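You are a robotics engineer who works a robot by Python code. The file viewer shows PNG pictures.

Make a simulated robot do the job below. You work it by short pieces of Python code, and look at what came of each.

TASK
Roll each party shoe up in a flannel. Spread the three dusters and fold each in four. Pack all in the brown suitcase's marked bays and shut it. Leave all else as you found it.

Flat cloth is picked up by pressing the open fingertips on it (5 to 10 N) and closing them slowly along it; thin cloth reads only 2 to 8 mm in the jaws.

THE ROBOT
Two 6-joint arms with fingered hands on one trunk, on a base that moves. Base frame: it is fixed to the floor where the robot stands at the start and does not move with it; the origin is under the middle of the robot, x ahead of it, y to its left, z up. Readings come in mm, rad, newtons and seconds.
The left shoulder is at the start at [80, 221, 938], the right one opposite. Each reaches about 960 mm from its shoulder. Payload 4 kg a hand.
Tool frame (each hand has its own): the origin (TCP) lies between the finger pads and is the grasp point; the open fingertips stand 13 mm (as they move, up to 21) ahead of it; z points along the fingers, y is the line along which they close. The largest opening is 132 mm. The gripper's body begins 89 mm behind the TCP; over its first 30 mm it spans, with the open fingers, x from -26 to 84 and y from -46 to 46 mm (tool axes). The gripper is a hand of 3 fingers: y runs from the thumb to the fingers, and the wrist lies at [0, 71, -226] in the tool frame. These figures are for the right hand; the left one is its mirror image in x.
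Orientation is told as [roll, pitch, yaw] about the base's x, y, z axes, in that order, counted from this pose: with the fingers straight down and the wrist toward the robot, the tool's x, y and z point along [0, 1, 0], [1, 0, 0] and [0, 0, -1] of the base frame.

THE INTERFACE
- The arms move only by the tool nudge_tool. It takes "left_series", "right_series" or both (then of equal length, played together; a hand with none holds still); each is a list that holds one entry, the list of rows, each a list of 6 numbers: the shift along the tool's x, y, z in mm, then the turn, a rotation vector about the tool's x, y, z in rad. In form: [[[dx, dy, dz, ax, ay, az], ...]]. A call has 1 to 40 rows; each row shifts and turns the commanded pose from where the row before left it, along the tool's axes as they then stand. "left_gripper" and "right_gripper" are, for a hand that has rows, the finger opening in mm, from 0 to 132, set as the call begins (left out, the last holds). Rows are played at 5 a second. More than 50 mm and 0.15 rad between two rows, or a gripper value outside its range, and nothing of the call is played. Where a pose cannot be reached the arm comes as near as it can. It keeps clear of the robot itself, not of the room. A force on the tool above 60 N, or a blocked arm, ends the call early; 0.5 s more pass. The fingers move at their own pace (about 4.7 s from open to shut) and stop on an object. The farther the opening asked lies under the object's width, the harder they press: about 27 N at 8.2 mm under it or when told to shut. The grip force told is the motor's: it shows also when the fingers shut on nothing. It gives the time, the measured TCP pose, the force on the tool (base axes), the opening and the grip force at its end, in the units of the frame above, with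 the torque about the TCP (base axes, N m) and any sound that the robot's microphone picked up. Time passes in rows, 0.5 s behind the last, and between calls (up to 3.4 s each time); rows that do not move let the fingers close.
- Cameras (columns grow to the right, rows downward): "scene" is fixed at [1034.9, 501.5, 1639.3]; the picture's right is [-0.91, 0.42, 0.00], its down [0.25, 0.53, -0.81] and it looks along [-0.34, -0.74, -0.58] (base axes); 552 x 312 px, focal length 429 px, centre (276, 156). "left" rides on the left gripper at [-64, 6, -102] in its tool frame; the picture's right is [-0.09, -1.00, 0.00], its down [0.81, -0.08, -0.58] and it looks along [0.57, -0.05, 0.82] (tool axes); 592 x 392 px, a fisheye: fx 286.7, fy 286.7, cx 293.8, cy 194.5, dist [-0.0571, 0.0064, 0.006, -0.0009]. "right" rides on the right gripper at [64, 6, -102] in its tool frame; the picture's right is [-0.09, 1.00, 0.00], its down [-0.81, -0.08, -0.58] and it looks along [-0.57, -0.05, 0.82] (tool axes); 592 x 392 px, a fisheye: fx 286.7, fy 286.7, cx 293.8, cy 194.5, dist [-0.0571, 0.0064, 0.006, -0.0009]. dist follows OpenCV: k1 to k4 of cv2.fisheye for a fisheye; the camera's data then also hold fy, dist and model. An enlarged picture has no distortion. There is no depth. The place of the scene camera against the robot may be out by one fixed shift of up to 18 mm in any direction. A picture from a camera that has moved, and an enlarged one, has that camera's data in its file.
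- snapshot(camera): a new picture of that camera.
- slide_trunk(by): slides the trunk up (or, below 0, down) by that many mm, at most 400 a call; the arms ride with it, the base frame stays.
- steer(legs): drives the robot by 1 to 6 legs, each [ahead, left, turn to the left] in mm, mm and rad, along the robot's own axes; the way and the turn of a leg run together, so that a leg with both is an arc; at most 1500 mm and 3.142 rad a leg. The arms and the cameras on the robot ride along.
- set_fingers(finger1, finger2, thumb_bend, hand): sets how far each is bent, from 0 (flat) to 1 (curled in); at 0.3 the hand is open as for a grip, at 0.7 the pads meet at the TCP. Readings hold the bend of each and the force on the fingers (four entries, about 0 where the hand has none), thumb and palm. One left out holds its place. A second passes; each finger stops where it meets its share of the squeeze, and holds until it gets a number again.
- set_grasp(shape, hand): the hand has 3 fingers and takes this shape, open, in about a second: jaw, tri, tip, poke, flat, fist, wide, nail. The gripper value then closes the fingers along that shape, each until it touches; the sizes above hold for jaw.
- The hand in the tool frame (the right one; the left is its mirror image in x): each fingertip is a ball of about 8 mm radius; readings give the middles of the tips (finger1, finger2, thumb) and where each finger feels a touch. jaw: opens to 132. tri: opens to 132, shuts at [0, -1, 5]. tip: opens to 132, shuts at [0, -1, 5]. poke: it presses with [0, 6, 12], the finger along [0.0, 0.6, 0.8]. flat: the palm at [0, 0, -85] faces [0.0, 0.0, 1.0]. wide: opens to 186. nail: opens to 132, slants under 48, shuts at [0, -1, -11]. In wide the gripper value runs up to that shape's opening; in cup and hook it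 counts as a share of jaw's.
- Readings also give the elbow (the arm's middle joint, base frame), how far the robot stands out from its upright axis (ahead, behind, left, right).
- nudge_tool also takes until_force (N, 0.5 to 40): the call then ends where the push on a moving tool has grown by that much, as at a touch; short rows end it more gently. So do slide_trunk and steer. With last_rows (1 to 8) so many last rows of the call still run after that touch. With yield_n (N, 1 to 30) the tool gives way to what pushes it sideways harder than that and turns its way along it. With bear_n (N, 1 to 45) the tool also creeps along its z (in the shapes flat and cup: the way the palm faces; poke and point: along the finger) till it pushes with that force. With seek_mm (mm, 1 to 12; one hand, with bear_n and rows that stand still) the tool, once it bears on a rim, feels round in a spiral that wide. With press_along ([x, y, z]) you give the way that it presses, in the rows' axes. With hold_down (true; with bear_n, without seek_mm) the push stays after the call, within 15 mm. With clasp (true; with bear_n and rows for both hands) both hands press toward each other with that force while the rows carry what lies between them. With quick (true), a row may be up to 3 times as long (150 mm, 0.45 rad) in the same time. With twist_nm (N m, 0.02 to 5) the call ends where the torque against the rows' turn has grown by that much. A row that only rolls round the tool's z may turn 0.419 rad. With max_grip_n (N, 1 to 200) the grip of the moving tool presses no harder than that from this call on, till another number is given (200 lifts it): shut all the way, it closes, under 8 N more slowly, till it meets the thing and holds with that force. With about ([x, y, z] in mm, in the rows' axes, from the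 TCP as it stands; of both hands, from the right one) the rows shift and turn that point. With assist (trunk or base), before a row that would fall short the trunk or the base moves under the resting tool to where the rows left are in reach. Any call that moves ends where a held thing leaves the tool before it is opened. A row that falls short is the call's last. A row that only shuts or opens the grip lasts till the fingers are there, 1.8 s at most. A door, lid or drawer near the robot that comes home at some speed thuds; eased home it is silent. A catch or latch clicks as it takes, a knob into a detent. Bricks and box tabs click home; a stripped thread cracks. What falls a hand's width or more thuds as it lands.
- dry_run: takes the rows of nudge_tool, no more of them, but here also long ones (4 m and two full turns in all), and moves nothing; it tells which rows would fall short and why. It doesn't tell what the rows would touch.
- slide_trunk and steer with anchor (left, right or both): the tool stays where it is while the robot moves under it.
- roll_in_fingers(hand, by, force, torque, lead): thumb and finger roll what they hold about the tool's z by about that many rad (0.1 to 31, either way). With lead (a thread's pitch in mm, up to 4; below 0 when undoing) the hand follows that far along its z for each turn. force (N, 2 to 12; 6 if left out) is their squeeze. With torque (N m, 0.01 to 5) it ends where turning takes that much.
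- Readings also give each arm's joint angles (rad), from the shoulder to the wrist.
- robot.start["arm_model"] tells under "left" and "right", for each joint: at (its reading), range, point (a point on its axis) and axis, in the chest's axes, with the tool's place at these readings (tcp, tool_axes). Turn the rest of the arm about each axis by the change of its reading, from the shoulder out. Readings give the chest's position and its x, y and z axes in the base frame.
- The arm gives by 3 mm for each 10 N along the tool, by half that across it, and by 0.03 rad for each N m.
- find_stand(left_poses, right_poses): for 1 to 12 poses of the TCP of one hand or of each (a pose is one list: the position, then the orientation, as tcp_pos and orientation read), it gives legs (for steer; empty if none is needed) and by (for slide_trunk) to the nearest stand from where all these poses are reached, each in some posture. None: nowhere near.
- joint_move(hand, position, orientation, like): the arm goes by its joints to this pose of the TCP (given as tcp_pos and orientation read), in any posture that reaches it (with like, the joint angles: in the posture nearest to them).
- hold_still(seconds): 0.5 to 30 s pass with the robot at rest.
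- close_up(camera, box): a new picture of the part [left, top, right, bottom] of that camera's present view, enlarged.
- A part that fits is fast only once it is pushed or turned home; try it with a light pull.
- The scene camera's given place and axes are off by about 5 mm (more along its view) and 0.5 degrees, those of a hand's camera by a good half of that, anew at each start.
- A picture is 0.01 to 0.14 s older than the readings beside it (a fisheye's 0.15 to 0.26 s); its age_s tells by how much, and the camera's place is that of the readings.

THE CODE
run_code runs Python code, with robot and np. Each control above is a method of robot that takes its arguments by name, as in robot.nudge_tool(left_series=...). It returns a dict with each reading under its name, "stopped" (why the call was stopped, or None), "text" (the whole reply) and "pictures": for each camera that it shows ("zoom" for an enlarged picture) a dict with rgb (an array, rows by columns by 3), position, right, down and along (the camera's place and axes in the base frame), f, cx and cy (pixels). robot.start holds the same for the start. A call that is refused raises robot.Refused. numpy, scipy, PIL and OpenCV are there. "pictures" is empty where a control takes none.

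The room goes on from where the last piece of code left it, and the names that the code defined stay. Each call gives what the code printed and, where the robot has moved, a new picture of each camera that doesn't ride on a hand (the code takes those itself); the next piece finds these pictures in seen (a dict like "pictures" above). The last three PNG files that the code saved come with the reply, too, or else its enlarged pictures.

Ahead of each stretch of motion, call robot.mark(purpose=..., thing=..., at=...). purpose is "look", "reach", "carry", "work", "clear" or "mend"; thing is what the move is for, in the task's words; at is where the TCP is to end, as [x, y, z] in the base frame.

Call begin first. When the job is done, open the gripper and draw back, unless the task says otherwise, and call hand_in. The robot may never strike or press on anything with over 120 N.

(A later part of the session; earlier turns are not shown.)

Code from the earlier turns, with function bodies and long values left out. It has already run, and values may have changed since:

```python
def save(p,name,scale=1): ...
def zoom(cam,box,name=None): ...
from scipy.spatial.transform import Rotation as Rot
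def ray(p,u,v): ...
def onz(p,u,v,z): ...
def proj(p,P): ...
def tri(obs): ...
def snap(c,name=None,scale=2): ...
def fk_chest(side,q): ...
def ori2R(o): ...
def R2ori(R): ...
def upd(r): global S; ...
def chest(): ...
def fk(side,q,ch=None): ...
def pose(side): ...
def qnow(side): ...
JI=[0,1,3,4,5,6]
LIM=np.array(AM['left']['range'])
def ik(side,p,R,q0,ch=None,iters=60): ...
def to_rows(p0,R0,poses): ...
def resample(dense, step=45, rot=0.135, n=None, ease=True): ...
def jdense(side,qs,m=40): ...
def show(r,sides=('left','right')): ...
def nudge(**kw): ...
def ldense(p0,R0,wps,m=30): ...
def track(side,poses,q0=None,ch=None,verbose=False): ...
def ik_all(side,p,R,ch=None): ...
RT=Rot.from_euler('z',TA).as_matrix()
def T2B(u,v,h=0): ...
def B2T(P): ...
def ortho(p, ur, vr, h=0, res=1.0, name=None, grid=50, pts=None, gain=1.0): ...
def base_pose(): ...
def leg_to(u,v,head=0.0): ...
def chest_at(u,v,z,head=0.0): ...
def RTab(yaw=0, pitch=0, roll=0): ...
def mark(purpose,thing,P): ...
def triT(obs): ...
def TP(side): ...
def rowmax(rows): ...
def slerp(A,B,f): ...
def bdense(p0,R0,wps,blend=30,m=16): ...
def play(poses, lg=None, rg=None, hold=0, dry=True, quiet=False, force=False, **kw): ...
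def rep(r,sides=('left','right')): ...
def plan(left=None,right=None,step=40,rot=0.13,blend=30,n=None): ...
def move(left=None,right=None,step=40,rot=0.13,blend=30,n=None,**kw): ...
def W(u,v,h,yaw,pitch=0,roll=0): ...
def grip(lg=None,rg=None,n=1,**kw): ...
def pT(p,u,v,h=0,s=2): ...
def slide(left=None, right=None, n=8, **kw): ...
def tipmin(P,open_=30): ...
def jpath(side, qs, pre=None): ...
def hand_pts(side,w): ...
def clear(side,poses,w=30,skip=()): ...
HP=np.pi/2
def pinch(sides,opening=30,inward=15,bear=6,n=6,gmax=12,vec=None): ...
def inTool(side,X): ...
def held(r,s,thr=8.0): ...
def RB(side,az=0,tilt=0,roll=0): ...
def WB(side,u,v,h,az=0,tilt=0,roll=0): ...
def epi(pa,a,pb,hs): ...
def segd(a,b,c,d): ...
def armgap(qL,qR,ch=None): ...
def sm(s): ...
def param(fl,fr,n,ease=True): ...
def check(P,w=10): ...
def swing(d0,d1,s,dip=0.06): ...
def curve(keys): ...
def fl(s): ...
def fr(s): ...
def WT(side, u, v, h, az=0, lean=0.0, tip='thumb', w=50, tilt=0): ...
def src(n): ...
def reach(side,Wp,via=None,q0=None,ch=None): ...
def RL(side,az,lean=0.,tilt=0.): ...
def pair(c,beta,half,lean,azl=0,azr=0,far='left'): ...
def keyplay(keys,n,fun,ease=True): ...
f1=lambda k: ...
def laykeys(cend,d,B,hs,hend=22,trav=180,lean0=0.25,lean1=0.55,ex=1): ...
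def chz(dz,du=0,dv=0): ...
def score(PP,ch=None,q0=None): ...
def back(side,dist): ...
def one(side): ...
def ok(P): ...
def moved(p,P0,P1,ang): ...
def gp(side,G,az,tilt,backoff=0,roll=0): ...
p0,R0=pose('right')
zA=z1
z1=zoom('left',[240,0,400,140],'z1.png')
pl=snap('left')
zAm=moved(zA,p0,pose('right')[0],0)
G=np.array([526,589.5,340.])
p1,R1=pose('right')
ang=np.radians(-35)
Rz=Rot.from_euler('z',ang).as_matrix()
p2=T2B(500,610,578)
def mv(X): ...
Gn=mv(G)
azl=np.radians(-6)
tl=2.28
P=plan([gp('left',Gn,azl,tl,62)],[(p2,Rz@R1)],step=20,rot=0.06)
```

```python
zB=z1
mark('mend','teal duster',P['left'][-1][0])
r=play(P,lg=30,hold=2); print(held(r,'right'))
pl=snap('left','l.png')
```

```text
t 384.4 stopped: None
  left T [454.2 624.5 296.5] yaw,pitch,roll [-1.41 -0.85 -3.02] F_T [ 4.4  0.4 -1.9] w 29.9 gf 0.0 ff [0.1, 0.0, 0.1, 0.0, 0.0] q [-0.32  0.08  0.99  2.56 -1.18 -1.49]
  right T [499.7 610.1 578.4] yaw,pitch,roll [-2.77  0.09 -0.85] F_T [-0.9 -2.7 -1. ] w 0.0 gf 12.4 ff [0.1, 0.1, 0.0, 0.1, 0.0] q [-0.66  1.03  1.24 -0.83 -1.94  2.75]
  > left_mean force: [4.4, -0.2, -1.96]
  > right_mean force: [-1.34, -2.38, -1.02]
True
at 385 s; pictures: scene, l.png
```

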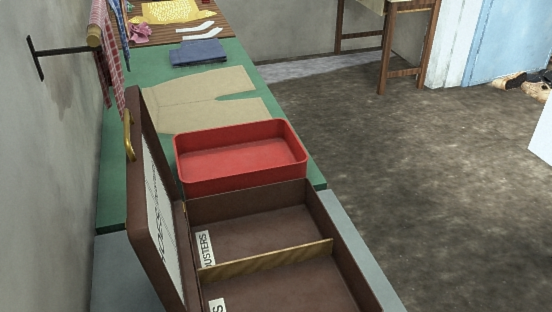

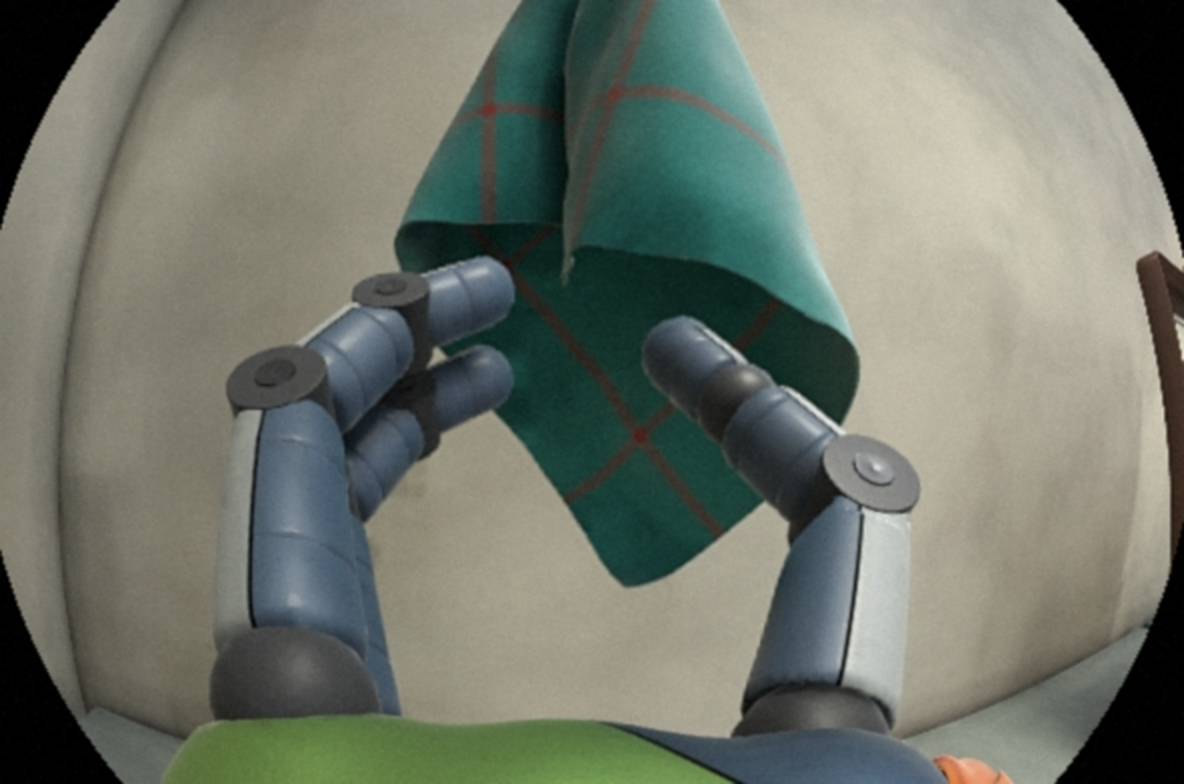

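```python
pl=snap('left'); zBm=moved(zB,p1,pose('right')[0],ang)
z1=zoom('left',[230,30,350,160],'z1.png')
for nm,a_,b_ in (('Cr',(224,433),(565,287)),('Xr',(452,220),(617,95)),('Sr',(412,445),(577,246)),('Xl',(221,77),(488,110)),('Sl',(208,322),(489,222))):
    print(nm,triT([(zBm,*a_),(pl,b_[0]/2,b_[1]/2)]))
```

```text
Cr (array([524.2, 623.1, 331.1]), array([1.3, 1.3]))
Xr (array([473.9, 618.4, 377.7]), array([1.3, 1.3]))
Sr (array([474.7, 626.3, 328. ]), array([1.7, 1.7]))
Xl (array([515.2, 657.3, 393.1]), array([1.6, 1.6]))
Sl (array([517. , 651.1, 349. ]), array([1.5, 1.5]))
at 387 s; pictures: z1.png
```

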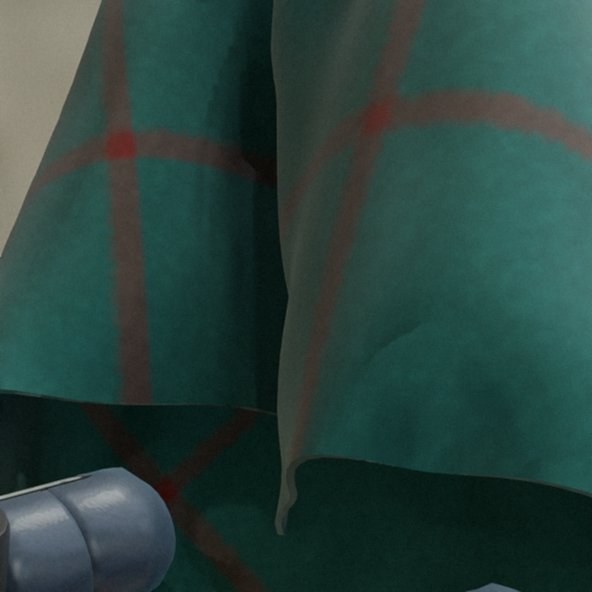

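```python
Gn=np.array([504,624.5,342.])
P=plan([gp('left',Gn,azl,tl,0)],None,step=14)
mark('mend','teal duster',P['left'][-1][0])
r=play(P,quiet=True); pl=snap('left','l0.png')
r=grip(lg=0,n=4,max_grip_n=12); print(held(r,'left'),r['left_fingertips'])
pl=snap('left','l.png')
```

```text
t 391.1 stopped: None
  left T [500.4 625.  338.9] yaw,pitch,roll [-1.41 -0.86 -3.02] F_T [ 4.2  0.1 -2.2] w 0.0 gf 11.6 ff [0.0, 0.1, 0.1, 0.1, 0.0] q [-0.28  0.14  1.07  2.5  -1.1  -1.38]
  > left_mean force: [4.13, -0.47, -2.11]
  > right_mean force: [-1.17, -2.52, -0.91]
True [[-12.4, 4.7, 6.2], [12.1, 3.5, 5.8], [-1.0, -7.0, 3.7]]
at 391 s; pictures: scene, l0.png, l.png
```

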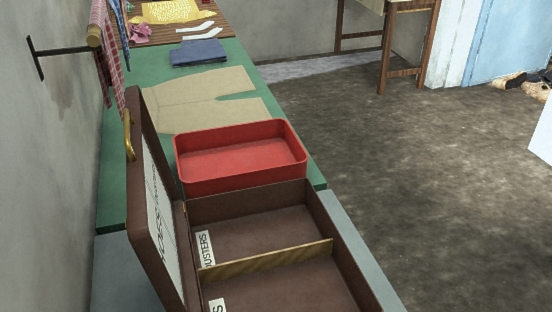

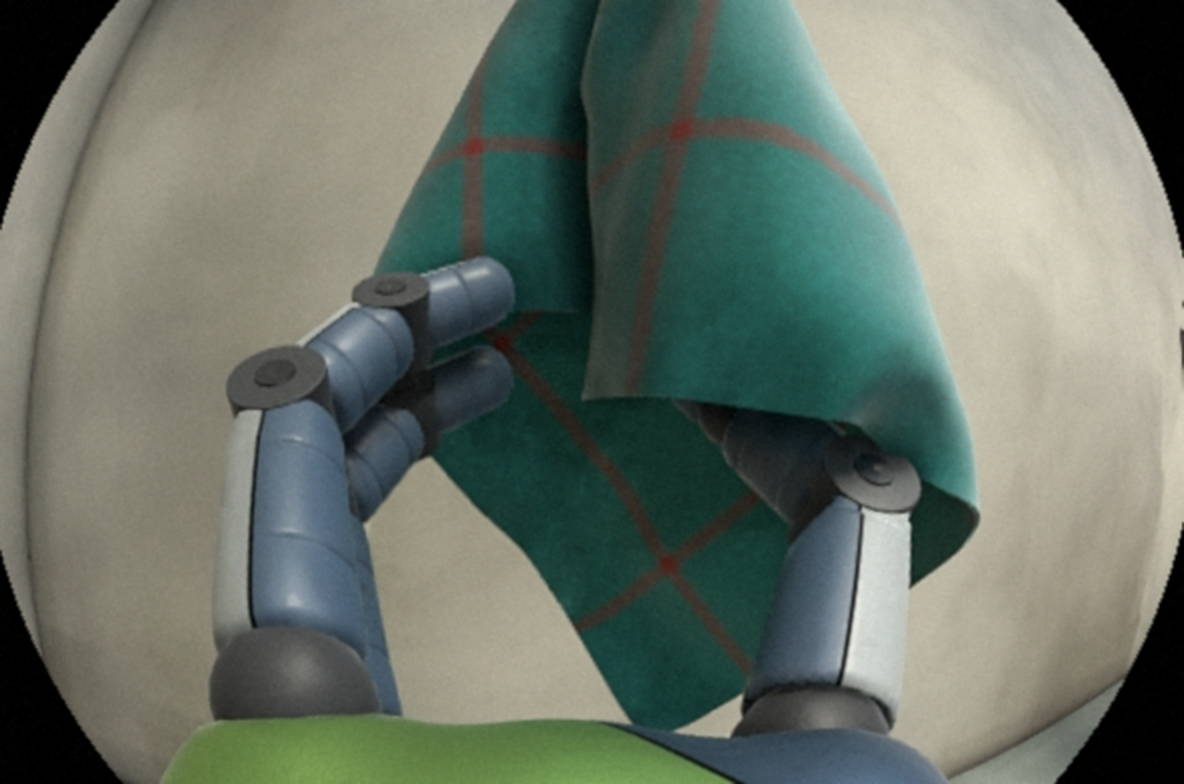

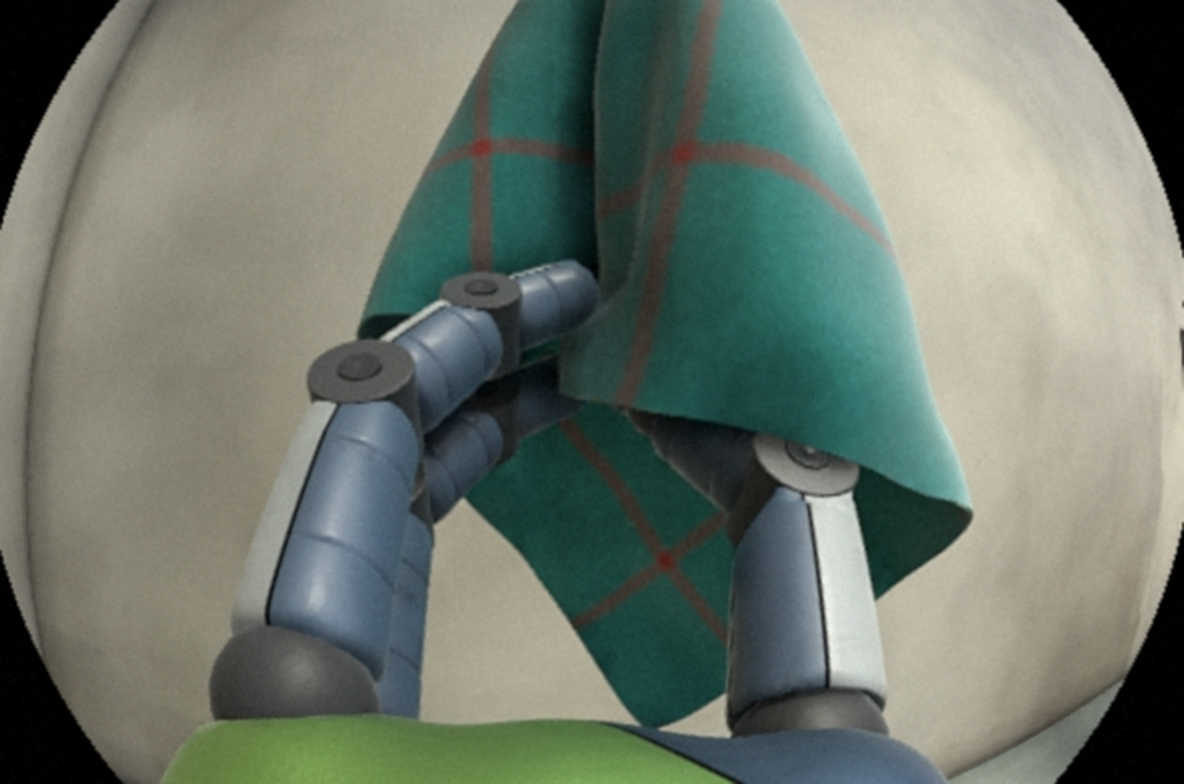

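```python
print(LIM.round(2).tolist())
def Tax(R): return RT.T@R
print(Tax(pose('right')[1]).T.round(2)); print(Tax(pose('left')[1]).T.round(2))
e_=np.array([0,1,0.]); b_=np.array([0,0,-1.]); n_=np.array([-1,0,0.])
Rideal=np.c_[(e_+b_)/2**.5,n_,(e_-b_)/2**.5]; print(np.linalg.det(Rideal))
rng=np.random.default_rng(0); best=[]
Rc=Tax(pose('right')[1])
for dz,pos in ((-150,(300,470,310)),(-150,(570,470,30)),(0,(450,470,450))):
    best=[]
    for i in range(500):
        rv=rng.normal(size=3)*0.5+np.array([1.0,0,0])
        R=Rot.from_rotvec(rv).as_matrix()@Rc
        ang_=Rot.from_matrix(Rideal@R.T).magnitude()
        if ang_>2.2 or (pos[2]<100 and R[2,2]>-0.6): continue
        Pq=resample(bdense(*pose('right'),[(T2B(*pos),RT@R)],30),80,0.3)
        Q,e=track('right',Pq,None,chz(dz))
        if e<1 and abs(Q[-1][JI[5]])<2.96: best.append((ang_,rv,R,Q[-1][JI]))
    best.sort(key=lambda x:x[0]); print(dz,pos)
    for x in best[:3]: print('  ',np.degrees(x[0]).round(),x[1].round(2),'x',x[2][:,0].round(2),'y',x[2][:,1].round(2),'z',x[2][:,2].round(2),x[3].round(2))
```

```text
[[-1.87, 1.87], [-1.15, 2.16], [0.0, 0.0], [0.03, 2.57], [-2.86, 2.86], [-2.01, 2.01], [-3.0, 3.0]]
[[ 0.36 -0.64  0.68]
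 [-0.93 -0.18  0.33]
 [-0.09 -0.75 -0.66]]
[[ 0.65 -0.07 -0.76]
 [ 0.11  0.99  0.  ]
 [ 0.76 -0.08  0.65]]
0.9999999999999999
-150 (300, 470, 310)
-150 (570, 470, 30)
0 (450, 470, 450)
   87.0 [ 2.02 -0.51  0.7 ] x [ 0.84 -0.3  -0.45] y [-0.51 -0.12 -0.85] z [ 0.2   0.95 -0.25] [ 0.31  0.17  1.78  1.84 -1.24  2.37]
   95.0 [ 1.97 -0.53  0.97] x [ 0.94 -0.22 -0.26] y [-0.3  -0.18 -0.94] z [ 0.16  0.96 -0.24] [ 0.31  0.22  1.68  1.97 -1.39  2.15]
   97.0 [ 1.75 -0.5   0.57] x [ 0.75 -0.52 -0.41] y [-0.59 -0.25 -0.77] z [ 0.3   0.82 -0.49] [ 0.29  0.14  2.    1.47 -1.19  2.57]
at 391 s; pictures: none, as the robot has not moved
```

```python
from scipy.spatial.transform import Slerp
a,b=TP('left'),TP('right'); RR0=pose('right')[1]
RR1=RB('right',np.radians(68),1.25,-HP); sl=Slerp([0,1],Rot.from_matrix([RR0,RR1]))
d0=b-a; d1=np.array([0,-236.,0]); cA=(a+b)/2; cB=np.array([590,575,462.])
def cen(s): return cA+(cB-cA)*s
def fL(s):
    p=cen(s)-swing(d0,d1,s,0.1)/2
    return WB('left',*p,azl+(np.radians(-55)-azl)*s,tl+(1.3-tl)*s,(-HP-0.2)*s)
def fR(s): return (T2B(*(cen(s)+swing(d0,d1,s,0.1)/2)),sl(s).as_matrix())
P=param(fL,fR,26); check(P,4)
for i in range(0,26,5):
    (pL,RL_),(pR,RR_)=P['left'][i],P['right'][i]; e=(pL-pR)/np.linalg.norm(pL-pR); ref=RT@np.array([-1.,0,0]); ref-=e*(ref@e); ref/=np.linalg.norm(ref); w=np.cross(-e,ref)
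    eL=-(0.65*RL_[:,2]-0.76*RL_[:,0]); eR=(RR_[:,0]+RR_[:,2])/2**.5
    def wind(t,n):
        ax=np.cross(t,e); an=np.arctan2(np.linalg.norm(ax),t@e); n=Rot.from_rotvec(ax/np.linalg.norm(ax)*an).apply(n); return round(np.degrees(an)),round(180+np.degrees(np.arctan2(n@w,n@ref)))
    print(i,'L',wind(eL,RL_[:,1]),'R',wind(eR,RR_[:,1]))
QL=track('left',P['left'])[0][-1]; QR=track('right',P['right'])[0][-1]
kk=curve([[590,575,312,1.3,1.25],[560,575,285,1.28,1.22],[470,575,200,1.15,1.1],[370,575,105,1.0,0.95],[300,575,45,0.82,0.8],[268,575,30,0.8,0.78]])
gL=lambda s:(lambda k:WB('left',k[0],k[1]+119,k[2],np.radians(-55-12*s),k[3],-HP-0.2-0.2*s))(kk(s))
gR=lambda s:(lambda k:WB('right',k[0],k[1]-119,k[2],np.radians(68),k[4],-HP))(kk(s))
P2=param(gL,gR,22); print(score(P2,chz(-150),{'left':QL,'right':QR}))
for s in P2:
    H=hand_pts(s,26); p,R=P2[s][-1]; X=B2T(p+H[:,:3]@R.T); print(s,clear(s,P2[s],26)); print(np.c_[X,X[:,2]-H[:,3]].round().astype(int).tolist())
```

```text
left ik 0.0 end q [ 0.05  0.5   1.73  0.43 -1.75 -0.94] {} rowmax [8.004 0.1  ]
right ik 0.0 end q [ 0.26  0.53  1.3   1.91 -1.36  1.77] {} rowmax [10.17   0.102]
armgap 214.0
every row is in reach
0 L (4, 84) R (94, 212)
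5 L (8, 85) R (94, 219)
10 L (11, 82) R (93, 233)
15 L (10, 79) R (87, 252)
20 L (17, 82) R (78, 267)
25 L (25, 88) R (69, 274)
{'left': (0.1, 'q5', 1.75, 'q6', 1.33, 'elb', 1.75), 'right': (0.1, 'q5', 1.65, 'q6', 1.78, 'elb', 1.33)}
left {}
[[256, 674, 37, 29], [247, 674, 65, 56], [240, 679, 90, 78], [233, 701, 102, 91], [279, 676, 44, 36], [270, 676, 72, 63], [262, 682, 97, 85], [256, 704, 109, 98], [271, 707, 13, 5], [268, 735, 15, 6], [263, 760, 22, 10], [255, 771, 45, 34], [239, 787, 91, 66], [237, 768, 108, 83], [234, 749, 125, 100], [176, 754, 91, 71], [189, 767, 108, 88], [224, 778, 148, 103], [208, 786, 199, 151], [197, 790, 234, 176]]
right {}
[[253, 450, 12, 4], [242, 423, 14, 5], [232, 399, 21, 9], [228, 388, 44, 33], [275, 441, 12, 4], [264, 414, 14, 5], [254, 390, 21, 9], [250, 379, 44, 33], [275, 472, 42, 34], [274, 472, 71, 62], [272, 465, 96, 84], [263, 444, 109, 98], [245, 400, 128, 103], [238, 383, 110, 85], [232, 366, 91, 66], [297, 358, 103, 83], [275, 354, 115, 95], [223, 345, 123, 78], [203, 296, 133, 85], [190, 262, 141, 83]]
at 392 s; pictures: scene
```

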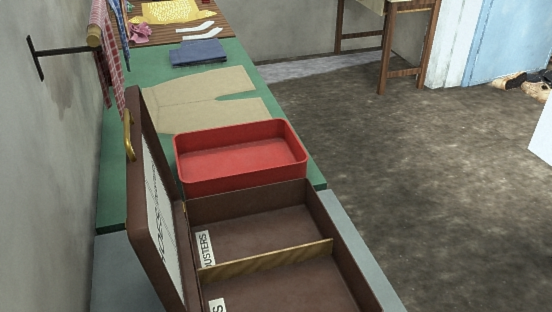

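```python
mark('mend','teal duster',P['left'][-1][0])
r=play(P); print(held(r,'left'),held(r,'right'))
mark('mend','teal duster',T2B(590,693,322))
r=upd(robot.slide_trunk(by=-140)); rep(r)
pl=snap('left','l.png'); pr=snap('right','r.png')
```

```text
t 397.5 stopped: None
  left T [590.1 691.6 462.3] yaw,pitch,roll [-1.58 -0.59 -1.24] F_T [ 0.9 -0.8 -2.1] w 0.0 gf 12.0 ff [0.0, 0.0, 0.0, 0.0, 0.1] q [ 0.05  0.5   1.75  0.43 -1.76 -0.93]
  right T [591.  455.4 461.8] yaw,pitch,roll [-1.7  -0.36  1.23] F_T [2.4 1.1 0.4] w 0.0 gf 12.2 ff [0.0, 0.0, 0.0, 0.1, 0.0] q [ 0.26  0.52  1.32  1.91 -1.36  1.78]
True False
t 399.9 stopped: None
  left T [589.6 691.4 323.1] yaw,pitch,roll [-1.58 -0.59 -1.24] F_T [ 1.3 -0.2 -1.5] w 0.0 gf 11.5 ff [0.0, 0.0, 0.0, 0.0, 0.0] q [ 0.05  0.5   1.75  0.43 -1.76 -0.93]
  right T [590.5 455.8 322.4] yaw,pitch,roll [-1.7  -0.36  1.23] F_T [1.8 0.5 0.4] w 0.0 gf 12.0 ff [0.0, 0.1, 0.1, 0.0, 0.0] q [ 0.26  0.52  1.32  1.91 -1.36  1.78]
at 400 s; pictures: scene, l.png, r.png
```

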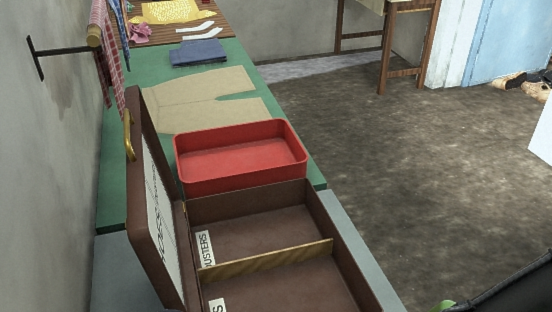

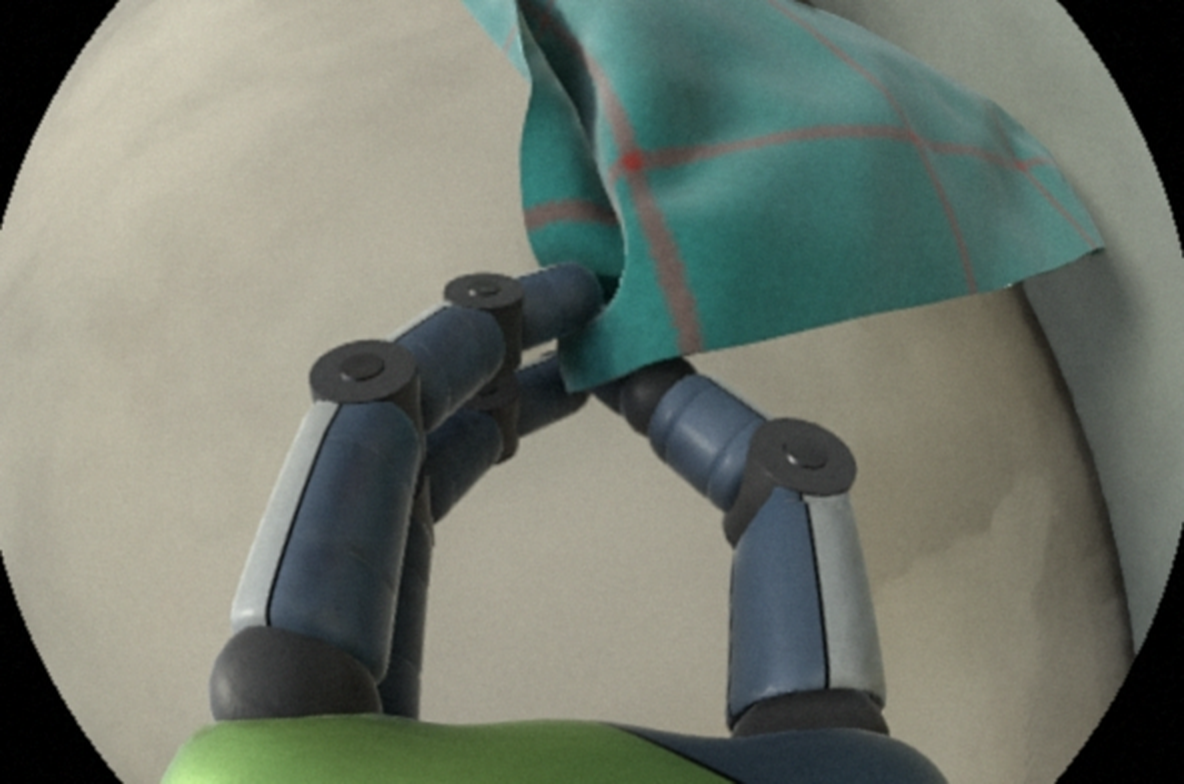

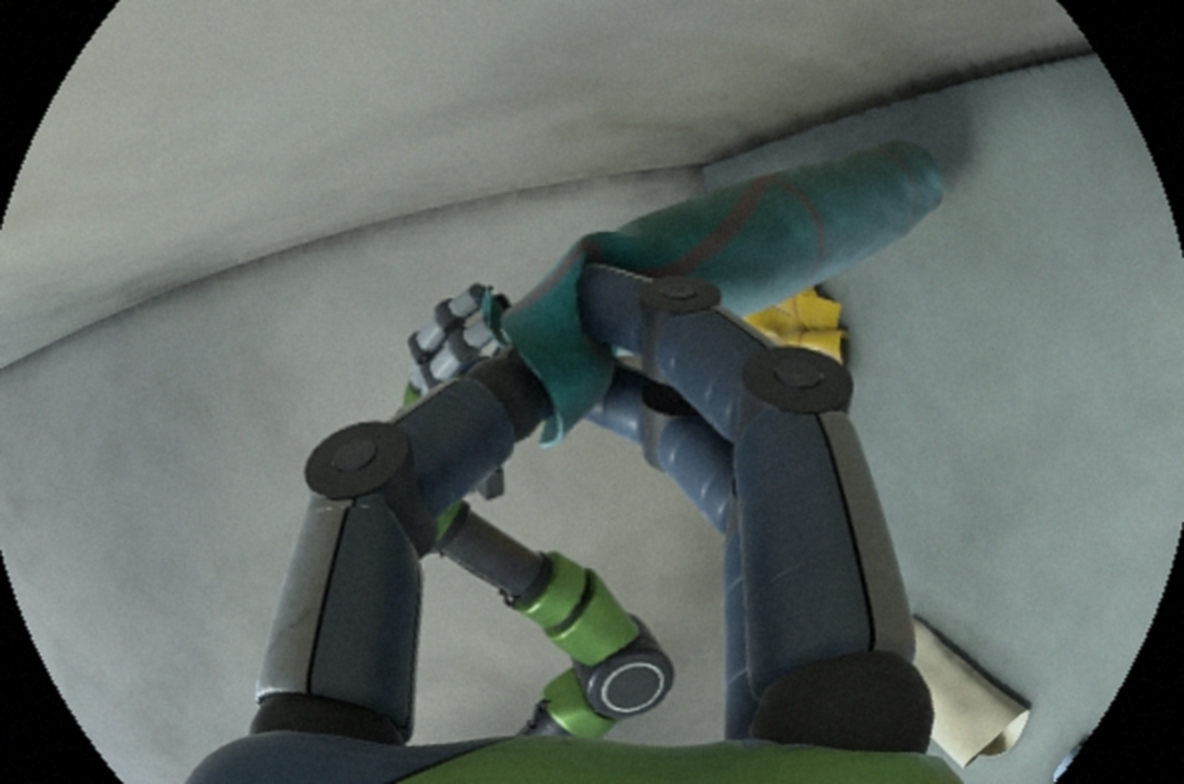

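```python
kk=curve([[590,573.5,322,1.3,1.25,118,68],[588,574,290,1.3,1.25,120,68],[556,575,262,1.28,1.22,121,72],[470,575,190,1.15,1.1,121,78],[375,575,102,1.0,0.95,121,84],[315,575,48,0.82,0.8,121,86],[283,575,30,0.8,0.78,121,86]])
gL=lambda s:(lambda k:WB('left',k[0],k[1]+k[5],k[2],np.radians(-55-10*s),k[3],-HP-0.2-0.35*s))(kk(s))
gR=lambda s:(lambda k:WB('right',k[0],k[1]-k[5],k[2],np.radians(k[6]),k[4],-HP))(kk(s))
P2=param(gL,gR,26); check(P2,4)
for s in P2:
    H=hand_pts(s,26); p,R=P2[s][-1]; X=B2T(p+H[:,:3]@R.T); print(s,(X[:,2]-H[:,3]).min().round(1))
```

```text
left ik 0.1 end q [-0.13 -0.37  2.09 -0.04 -1.34 -1.41] {} rowmax [20.825  0.052]
right ik 0.1 end q [ 0.41 -0.1   1.6   1.45 -1.9   1.47] {'lid': (23.6, 9)} rowmax [20.825  0.041]
armgap 237.0
every row is in reach
left 6.4
right 3.7
at 400 s; pictures: scene
```

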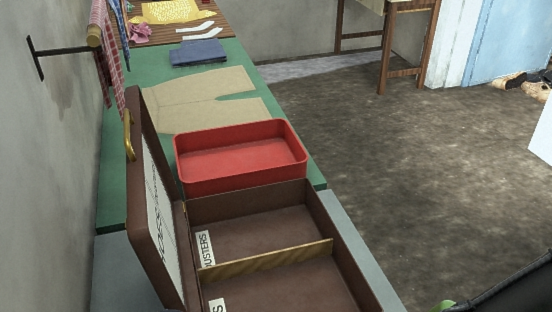

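```python
kk=curve([[590,573.5,322,1.3,1.25,118,68],[588,578,290,1.3,1.25,120,68],[556,585,262,1.28,1.22,121,72],[470,588,190,1.15,1.1,121,78],[375,588,102,1.0,0.95,121,84],[315,588,48,0.82,0.8,121,86],[283,588,30,0.8,0.78,121,86]])
P2=param(gL,gR,26)
mark('mend','teal duster',P2['left'][-1][0])
r=play(P2)
pl=snap('left','l.png'); pr=snap('right','r.png')
```

```text
t 406.0 stopped: None
  left T [283.5 709.1  29.1] yaw,pitch,roll [-1.81 -0.31 -0.75] F_T [ 1.4 -3.  -0.7] w 0.0 gf 12.3 ff [0.0, 0.0, 0.0, 0.0, 0.0] q [-0.08 -0.37  2.09 -0.02 -1.33 -1.47]
  right T [282.2 466.8  29.6] yaw,pitch,roll [-1.62 -0.05  0.77] F_T [ 1.5  3.8 -0.1] w 0.0 gf 11.5 ff [0.1, 0.1, 0.0, 0.1, 0.0] q [ 0.37 -0.12  1.62  1.45 -1.86  1.47]
at 406 s; pictures: scene, l.png, r.png
```

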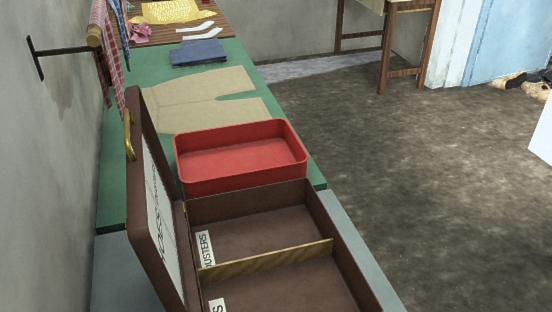

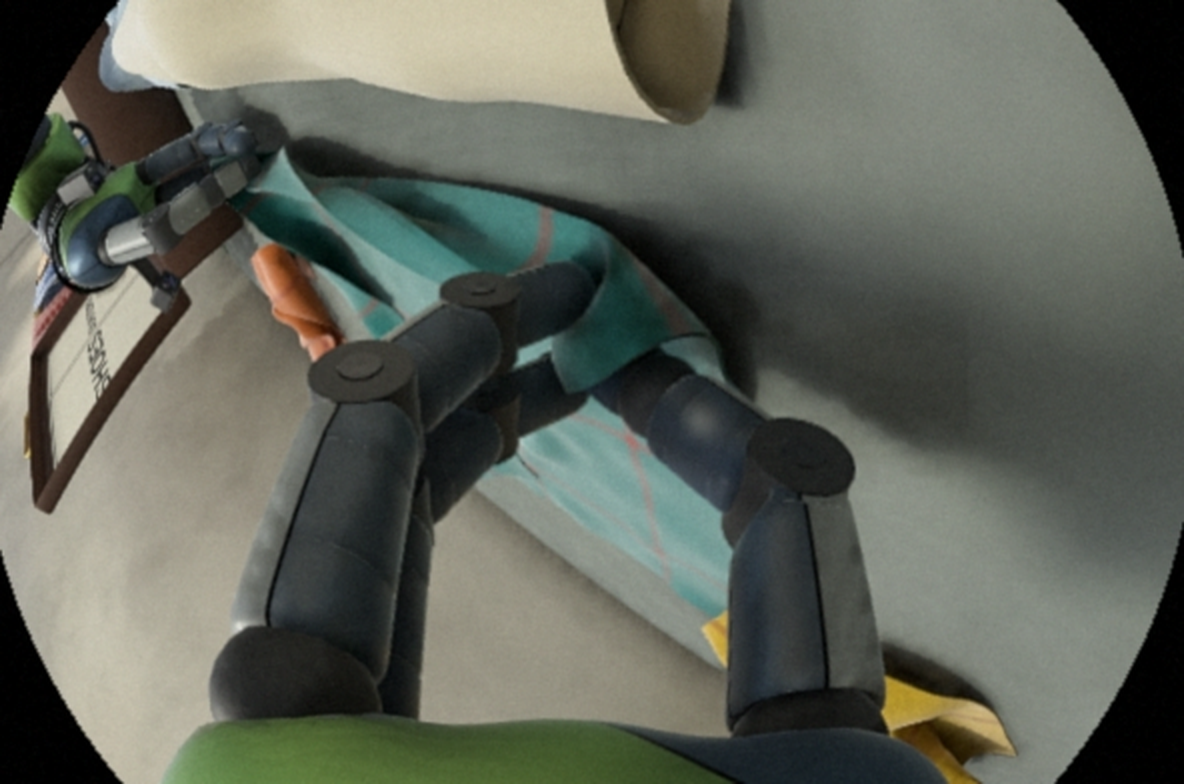

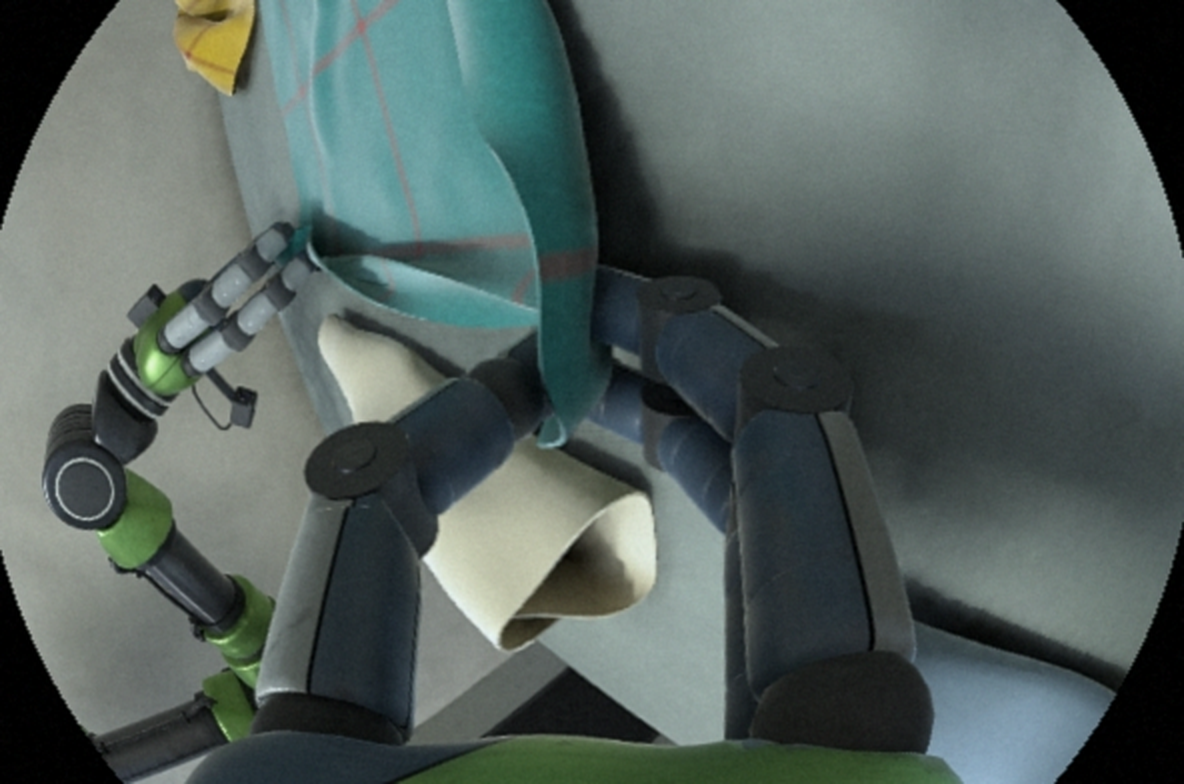

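```python
Lr=WB('left',272,700,30,np.radians(-72),0.75,-HP-1.25)
P=plan([Lr],None,rot=0.14); check(P,26)
H=hand_pts('left',26); X=B2T(Lr[0]+H[:,:3]@Lr[1].T); print(np.c_[X,X[:,2]-H[:,3]].round().astype(int).tolist())
```

```text
left ik 0.0 end q [-0.05 -0.46  2.09  0.17 -0.85 -2.26] {} rowmax [2.445 0.131]
every row is in reach
[[249, 693, 23, 15], [229, 697, 43, 34], [213, 705, 63, 51], [214, 725, 80, 69], [262, 679, 39, 31], [241, 684, 59, 50], [225, 692, 79, 67], [226, 712, 95, 84], [290, 708, 23, 15], [302, 732, 34, 25], [308, 754, 48, 36], [297, 766, 68, 57], [270, 786, 106, 81], [248, 773, 112, 87], [227, 759, 118, 93], [211, 803, 69, 49], [218, 803, 94, 74], [224, 787, 144, 99], [189, 801, 183, 135], [165, 810, 211, 153]]
at 406 s; pictures: scene
```

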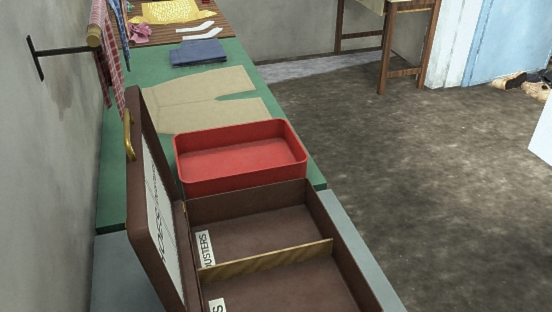

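```python
Lr=WB('left',287,702,28,np.radians(-72),0.75,-HP-1.25)
mark('mend','teal duster',Lr[0])
r=move([Lr],None,rot=0.14,quiet=True)
pR,RR_=pose('right')
L=[(Lr[0]-Lr[1][:,2]*50,Lr[1]),WB('left',320,745,130,np.radians(-55),0.6,-1.7),WB('left',385,680,180,0,0.45)]
Rr=[(pR+RT@np.array([0,-32,3.]),RR_),WB('right',300,410,105,np.radians(55),0.7,-1.1),WB('right',375,490,180,0,0.55)]
P=plan(L,Rr,step=30,rot=0.14,blend=20)
for s in P: P[s]=[pose(s)]*3+P[s]
check(P,30)
mark('clear','teal duster',P['left'][-1][0])
r=play(P,lg=26,rg=26)
pl=snap('left','l.png'); pr=snap('right','r.png')
ortho(pr,(200,620),(380,800),res=0.6,name='o1.png')
```

```text
left ik 117.3 end q [-0.21  0.02  2.21  0.6  -1.63  1.84] {} rowmax [28.038  0.136]
right ik 0.1 end q [-0.13 -0.09  2.28  0.63 -1.56  1.7 ] {} rowmax [8.072 0.038]
armgap 190.0
left hand would fall short: row 15, 16, 17, 18, 19, 20, 21, 22, 23, 24, 25, 27 (row 15: joint 5 at its end (1 is at the shoulder); short by 8.0 mm and 0.14 rad; another posture of the arm reaches the last pose; with assist the robot looks for a place from which the rows are in reach)
own IK: left short by 117
left hand would fall short: row 15, 16, 17, 18, 19, 20, 21, 22, 23, 24, 25, 27 (row 15: joint 5 at its end (1 is at the shoulder); short by 8.0 mm and 0.14 rad; another posture of the arm reaches the last pose; with assist the robot looks for a place from which the rows are in reach)
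left fingertips at the last pose, as now bent (base frame): [[1005.0, 619.0, 958.0], [983.0, 620.0, 949.0], [992.0, 611.0, 956.0]]
right fingertips at the last pose, as now bent (base frame): [[966.0, 420.0, 960.0], [945.0, 424.0, 949.0], [956.0, 430.0, 956.0]]
Traceback (most recent call last):
  File "code162", line 12, in <module>
    r=play(P,lg=26,rg=26)
  File "code23", line 31, in play
    if not force: raise RuntimeError('not in reach')
                  ^^^^^^^^^^^^^^^^^^^^^^^^^^^^^^^^^^
RuntimeError: not in reach
at 408 s; pictures: scene
```

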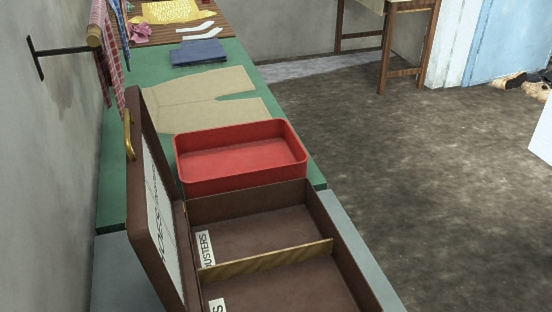

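```python
Lr=pose('left')
L=[(Lr[0]-Lr[1][:,2]*50,Lr[1]),WB('left',340,735,100,np.radians(-40),0.95,-1.9),WB('left',375,700,140,np.radians(-12),0.95,-0.9),WB('left',385,680,180,0,0.45)]
Pl=plan(L,None,step=30,rot=0.145,blend=20)['left']; Pr=plan(None,Rr,step=20,rot=0.1,blend=20,n=len(Pl)-4)['right']
P={'left':[pose('left')]*3+Pl,'right':[pose('right')]*3+Pr+[Pr[-1]]*(len(Pl)-len(Pr))}
check(P,30); print(len(P['left']),len(P['right']))
mark('clear','teal duster',P['left'][-1][0])
r=play(P,lg=26,rg=26)
pl=snap('left','l.png'); pr=snap('right','r.png')
ortho(pr,(200,620),(380,800),res=0.6,name='o1.png')
```

```text
left ik 0.0 end q [-0.21  0.02  2.21  0.6  -1.63  1.84] {} rowmax [27.615  0.144]
right ik 0.0 end q [-0.13 -0.09  2.28  0.62 -1.56  1.7 ] {} rowmax [9.824 0.049]
armgap 190.0
every row is in reach
32 32
t 416.2 stopped: None
  left T [384.9 680.9 179.8] yaw,pitch,roll [ 1.57 -0.44 -0.  ] F_T [ 1.4  0.1 -1.9] w 26.9 gf 0.1 ff [0.0, 0.1, 0.0, 0.0, 0.0] q [-0.21  0.01  2.22  0.6  -1.63  1.84]
  right T [376.4 490.1 179.4] yaw,pitch,roll [-1.57 -0.55  0.  ] F_T [-0.   0.3 -0.5] w 27.5 gf 0.1 ff [0.0, 0.0, 0.0, 0.0, 0.0] q [-0.13 -0.09  2.29  0.63 -1.56  1.7 ]
at 416 s; pictures: scene, l.png, r.png, o1.png
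```

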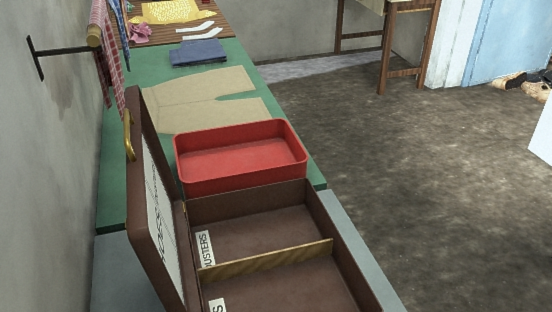

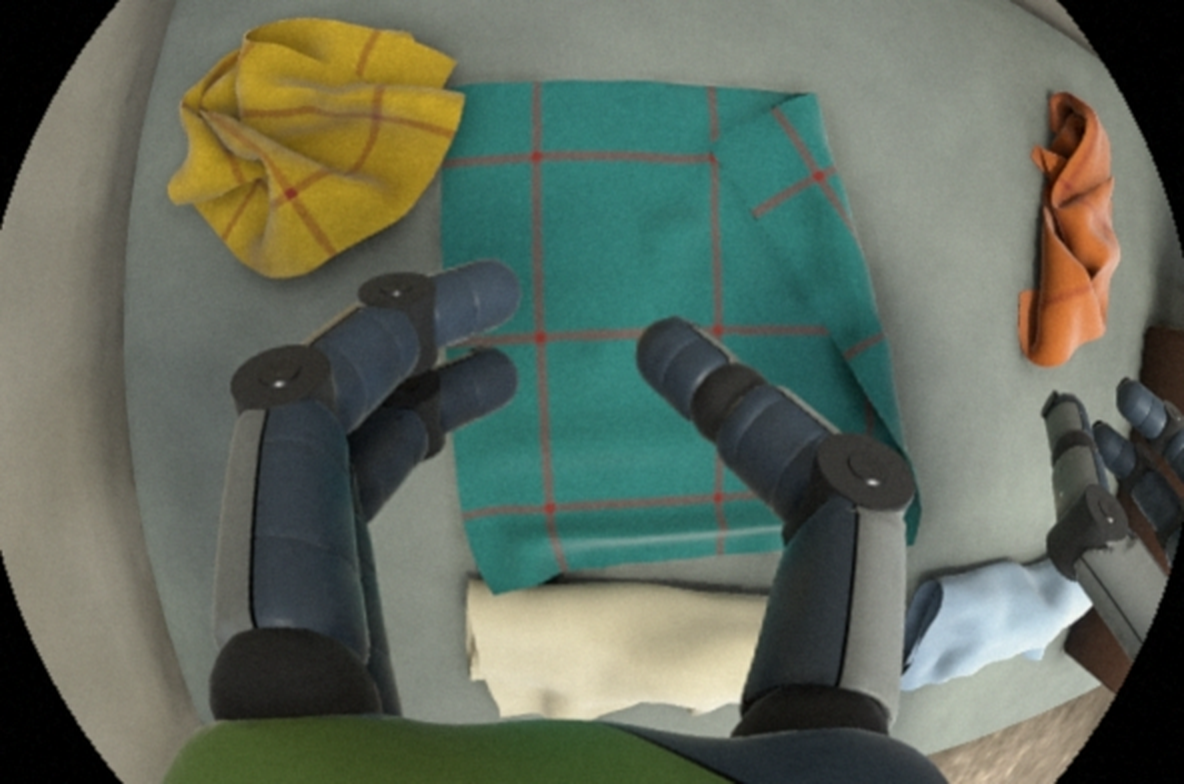

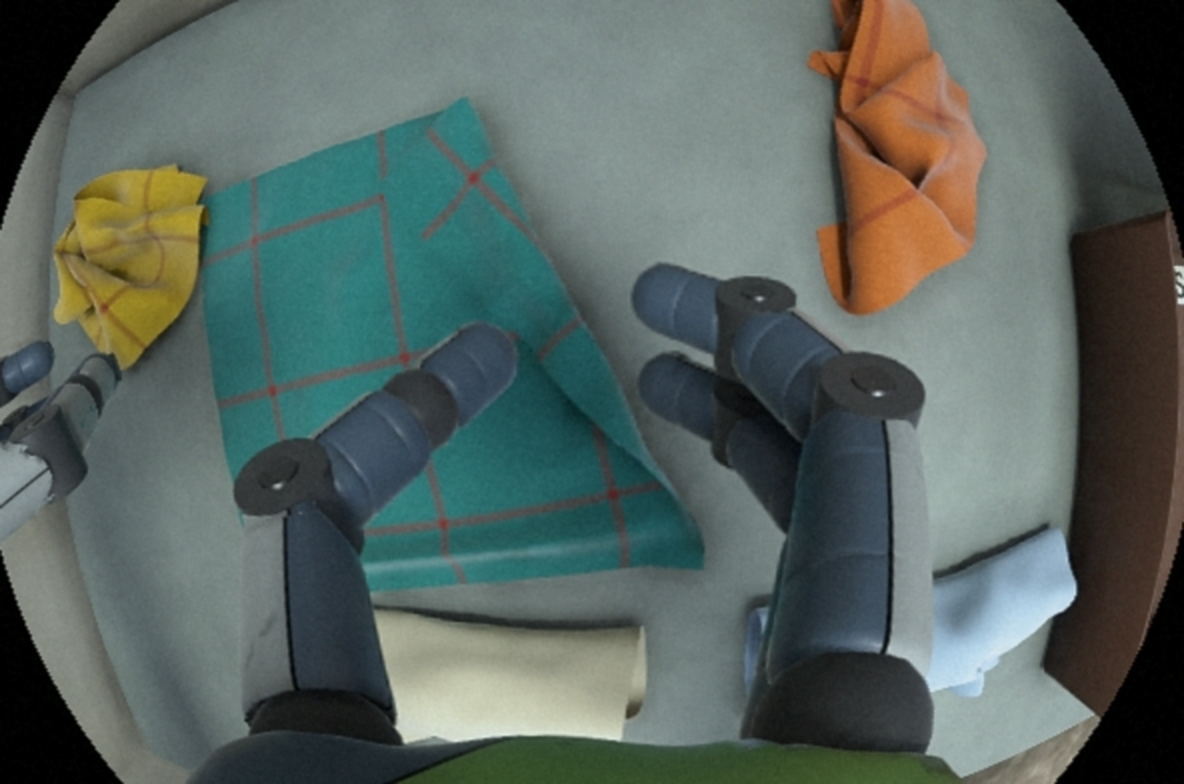

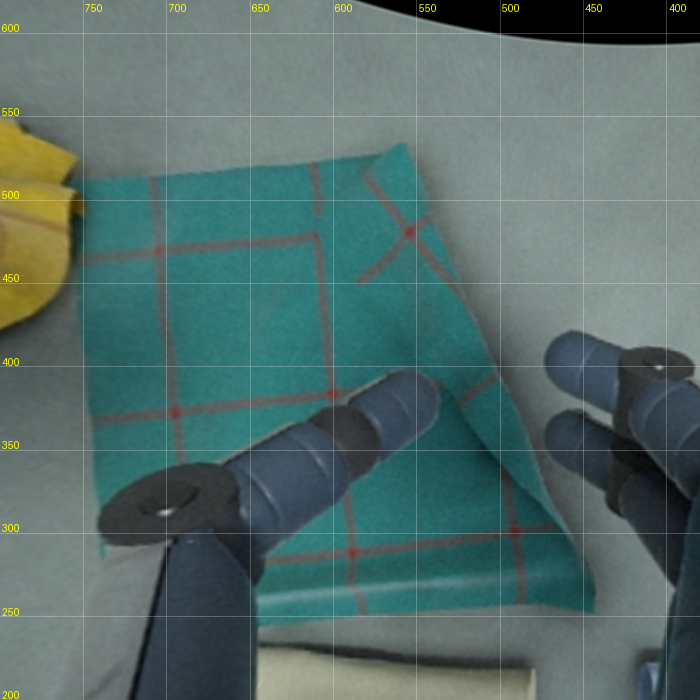

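```python
print(pT(pl,716,150,h=4).round(),pT(pl,755,214,h=4).round(),pT(pl,773,107,h=4).round(),pT(pr,383,186,h=4).round())
z1=zoom('left',[330,30,450,150],'z1.png')
WR=WT('right',483,590,5,0,-0.25,'finger',w=26)
print(B2T(WR[0]).round(), (RT.T@WR[1]).T.round(2))
```

```text
[485. 612.   4.] [452. 588.   4.] [518. 580.   4.] [484. 608.   4.]
[483. 609.  23.] [[ 1.    0.    0.  ]
 [ 0.   -0.97 -0.25]
 [-0.    0.25 -0.97]]
at 416 s; pictures: z1.png
```

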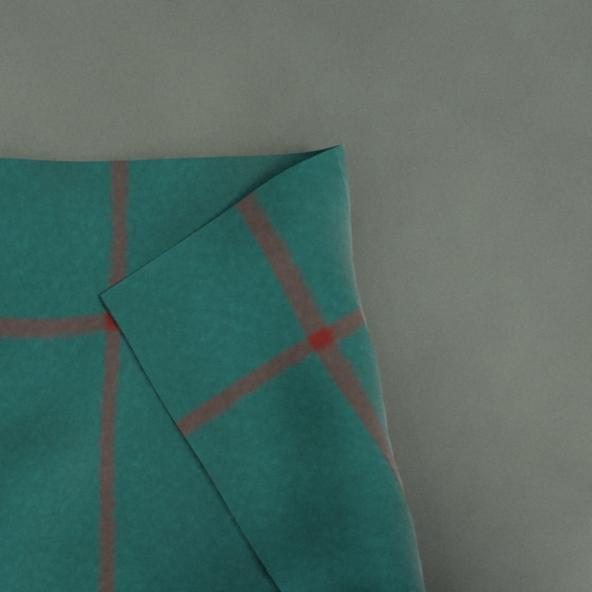

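```python
WR=WT('right',485,591,6,0,-0.25,'finger',w=26)
P=plan([WB('left',390,712,60,0,0.05),WB('left',390,715,17,0,0)],[(WR[0]+np.array([0,0,45]),WR[1]),WR],step=28); check(P,26)
mark('mend','teal duster',WR[0])
r=play(P,quiet=True)
r=nudge(left_series=[[[0.]*6]*5],bear_n=8,hold_down=True); rep(r,['left'])
r=nudge(right_series=[[[0.]*6]*4],bear_n=3); rep(r)
pr=snap('right','r0.png')
dv=np.array([0.39,-0.92,0])
r=slide(None,dv*50,n=6,bear_n=3)
pr=snap('right','r.png')
```

```text
left ik 0.0 end q [-0.08  0.15  1.62  0.7  -1.67  1.76] {} rowmax [18.537  0.059]
right ik 0.0 end q [-0.2   0.45  1.14  0.94 -1.42  1.7 ] {} rowmax [26.325  0.081]
armgap 141.0
every row is in reach
t 420.0 stopped: None
  left T [391.2 715.5  14.6] yaw,pitch,roll [ 1.58 -0.01  0.01] F_T [-0.5  2.1  8.6] w 26.2 gf 0.1 ff [0.1, 0.1, 0.0, 0.0, 0.0] q [-0.09  0.14  1.63  0.69 -1.66  1.76]
  > left_mean force: [0.15, 1.57, 6.78]
  > left_still pressing with: 8
  > right_mean force: [0.52, 0.43, 0.19]
t 421.0 stopped: None
  left T [391.3 715.1  14.8] yaw,pitch,roll [ 1.58 -0.01  0.01] F_T [-0.7  1.8  8.5] w 26.2 gf 0.1 ff [0.0, 0.1, 0.0, 0.0, 0.0] q [-0.09  0.14  1.63  0.69 -1.66  1.76]
  right T [484.4 610.9  20.7] yaw,pitch,roll [-1.57  0.    0.25] F_T [0.4 0.4 1.2] w 27.5 gf 0.0 ff [0.0, 0.1, 0.0, 0.0, 0.0] q [-0.2   0.44  1.14  0.94 -1.42  1.7 ]
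  > left_mean force: [-0.31, 2.05, 8.58]
  > left_still pressing with: 8
  > right_mean force: [0.51, 0.32, 0.32]
t 422.8 stopped: None
  right T [503.5 568.7  18.1] yaw,pitch,roll [-1.57  0.    0.25] F_T [-1.1  4.8  8.9] w 25.3 gf 0.0 ff [0.0, 0.0, 0.0, 0.1, 0.0] q [-0.12  0.48  1.06  0.95 -1.46  1.62]
  > left_still pressing with: 8
at 423 s; pictures: scene, r0.png, r.png
```

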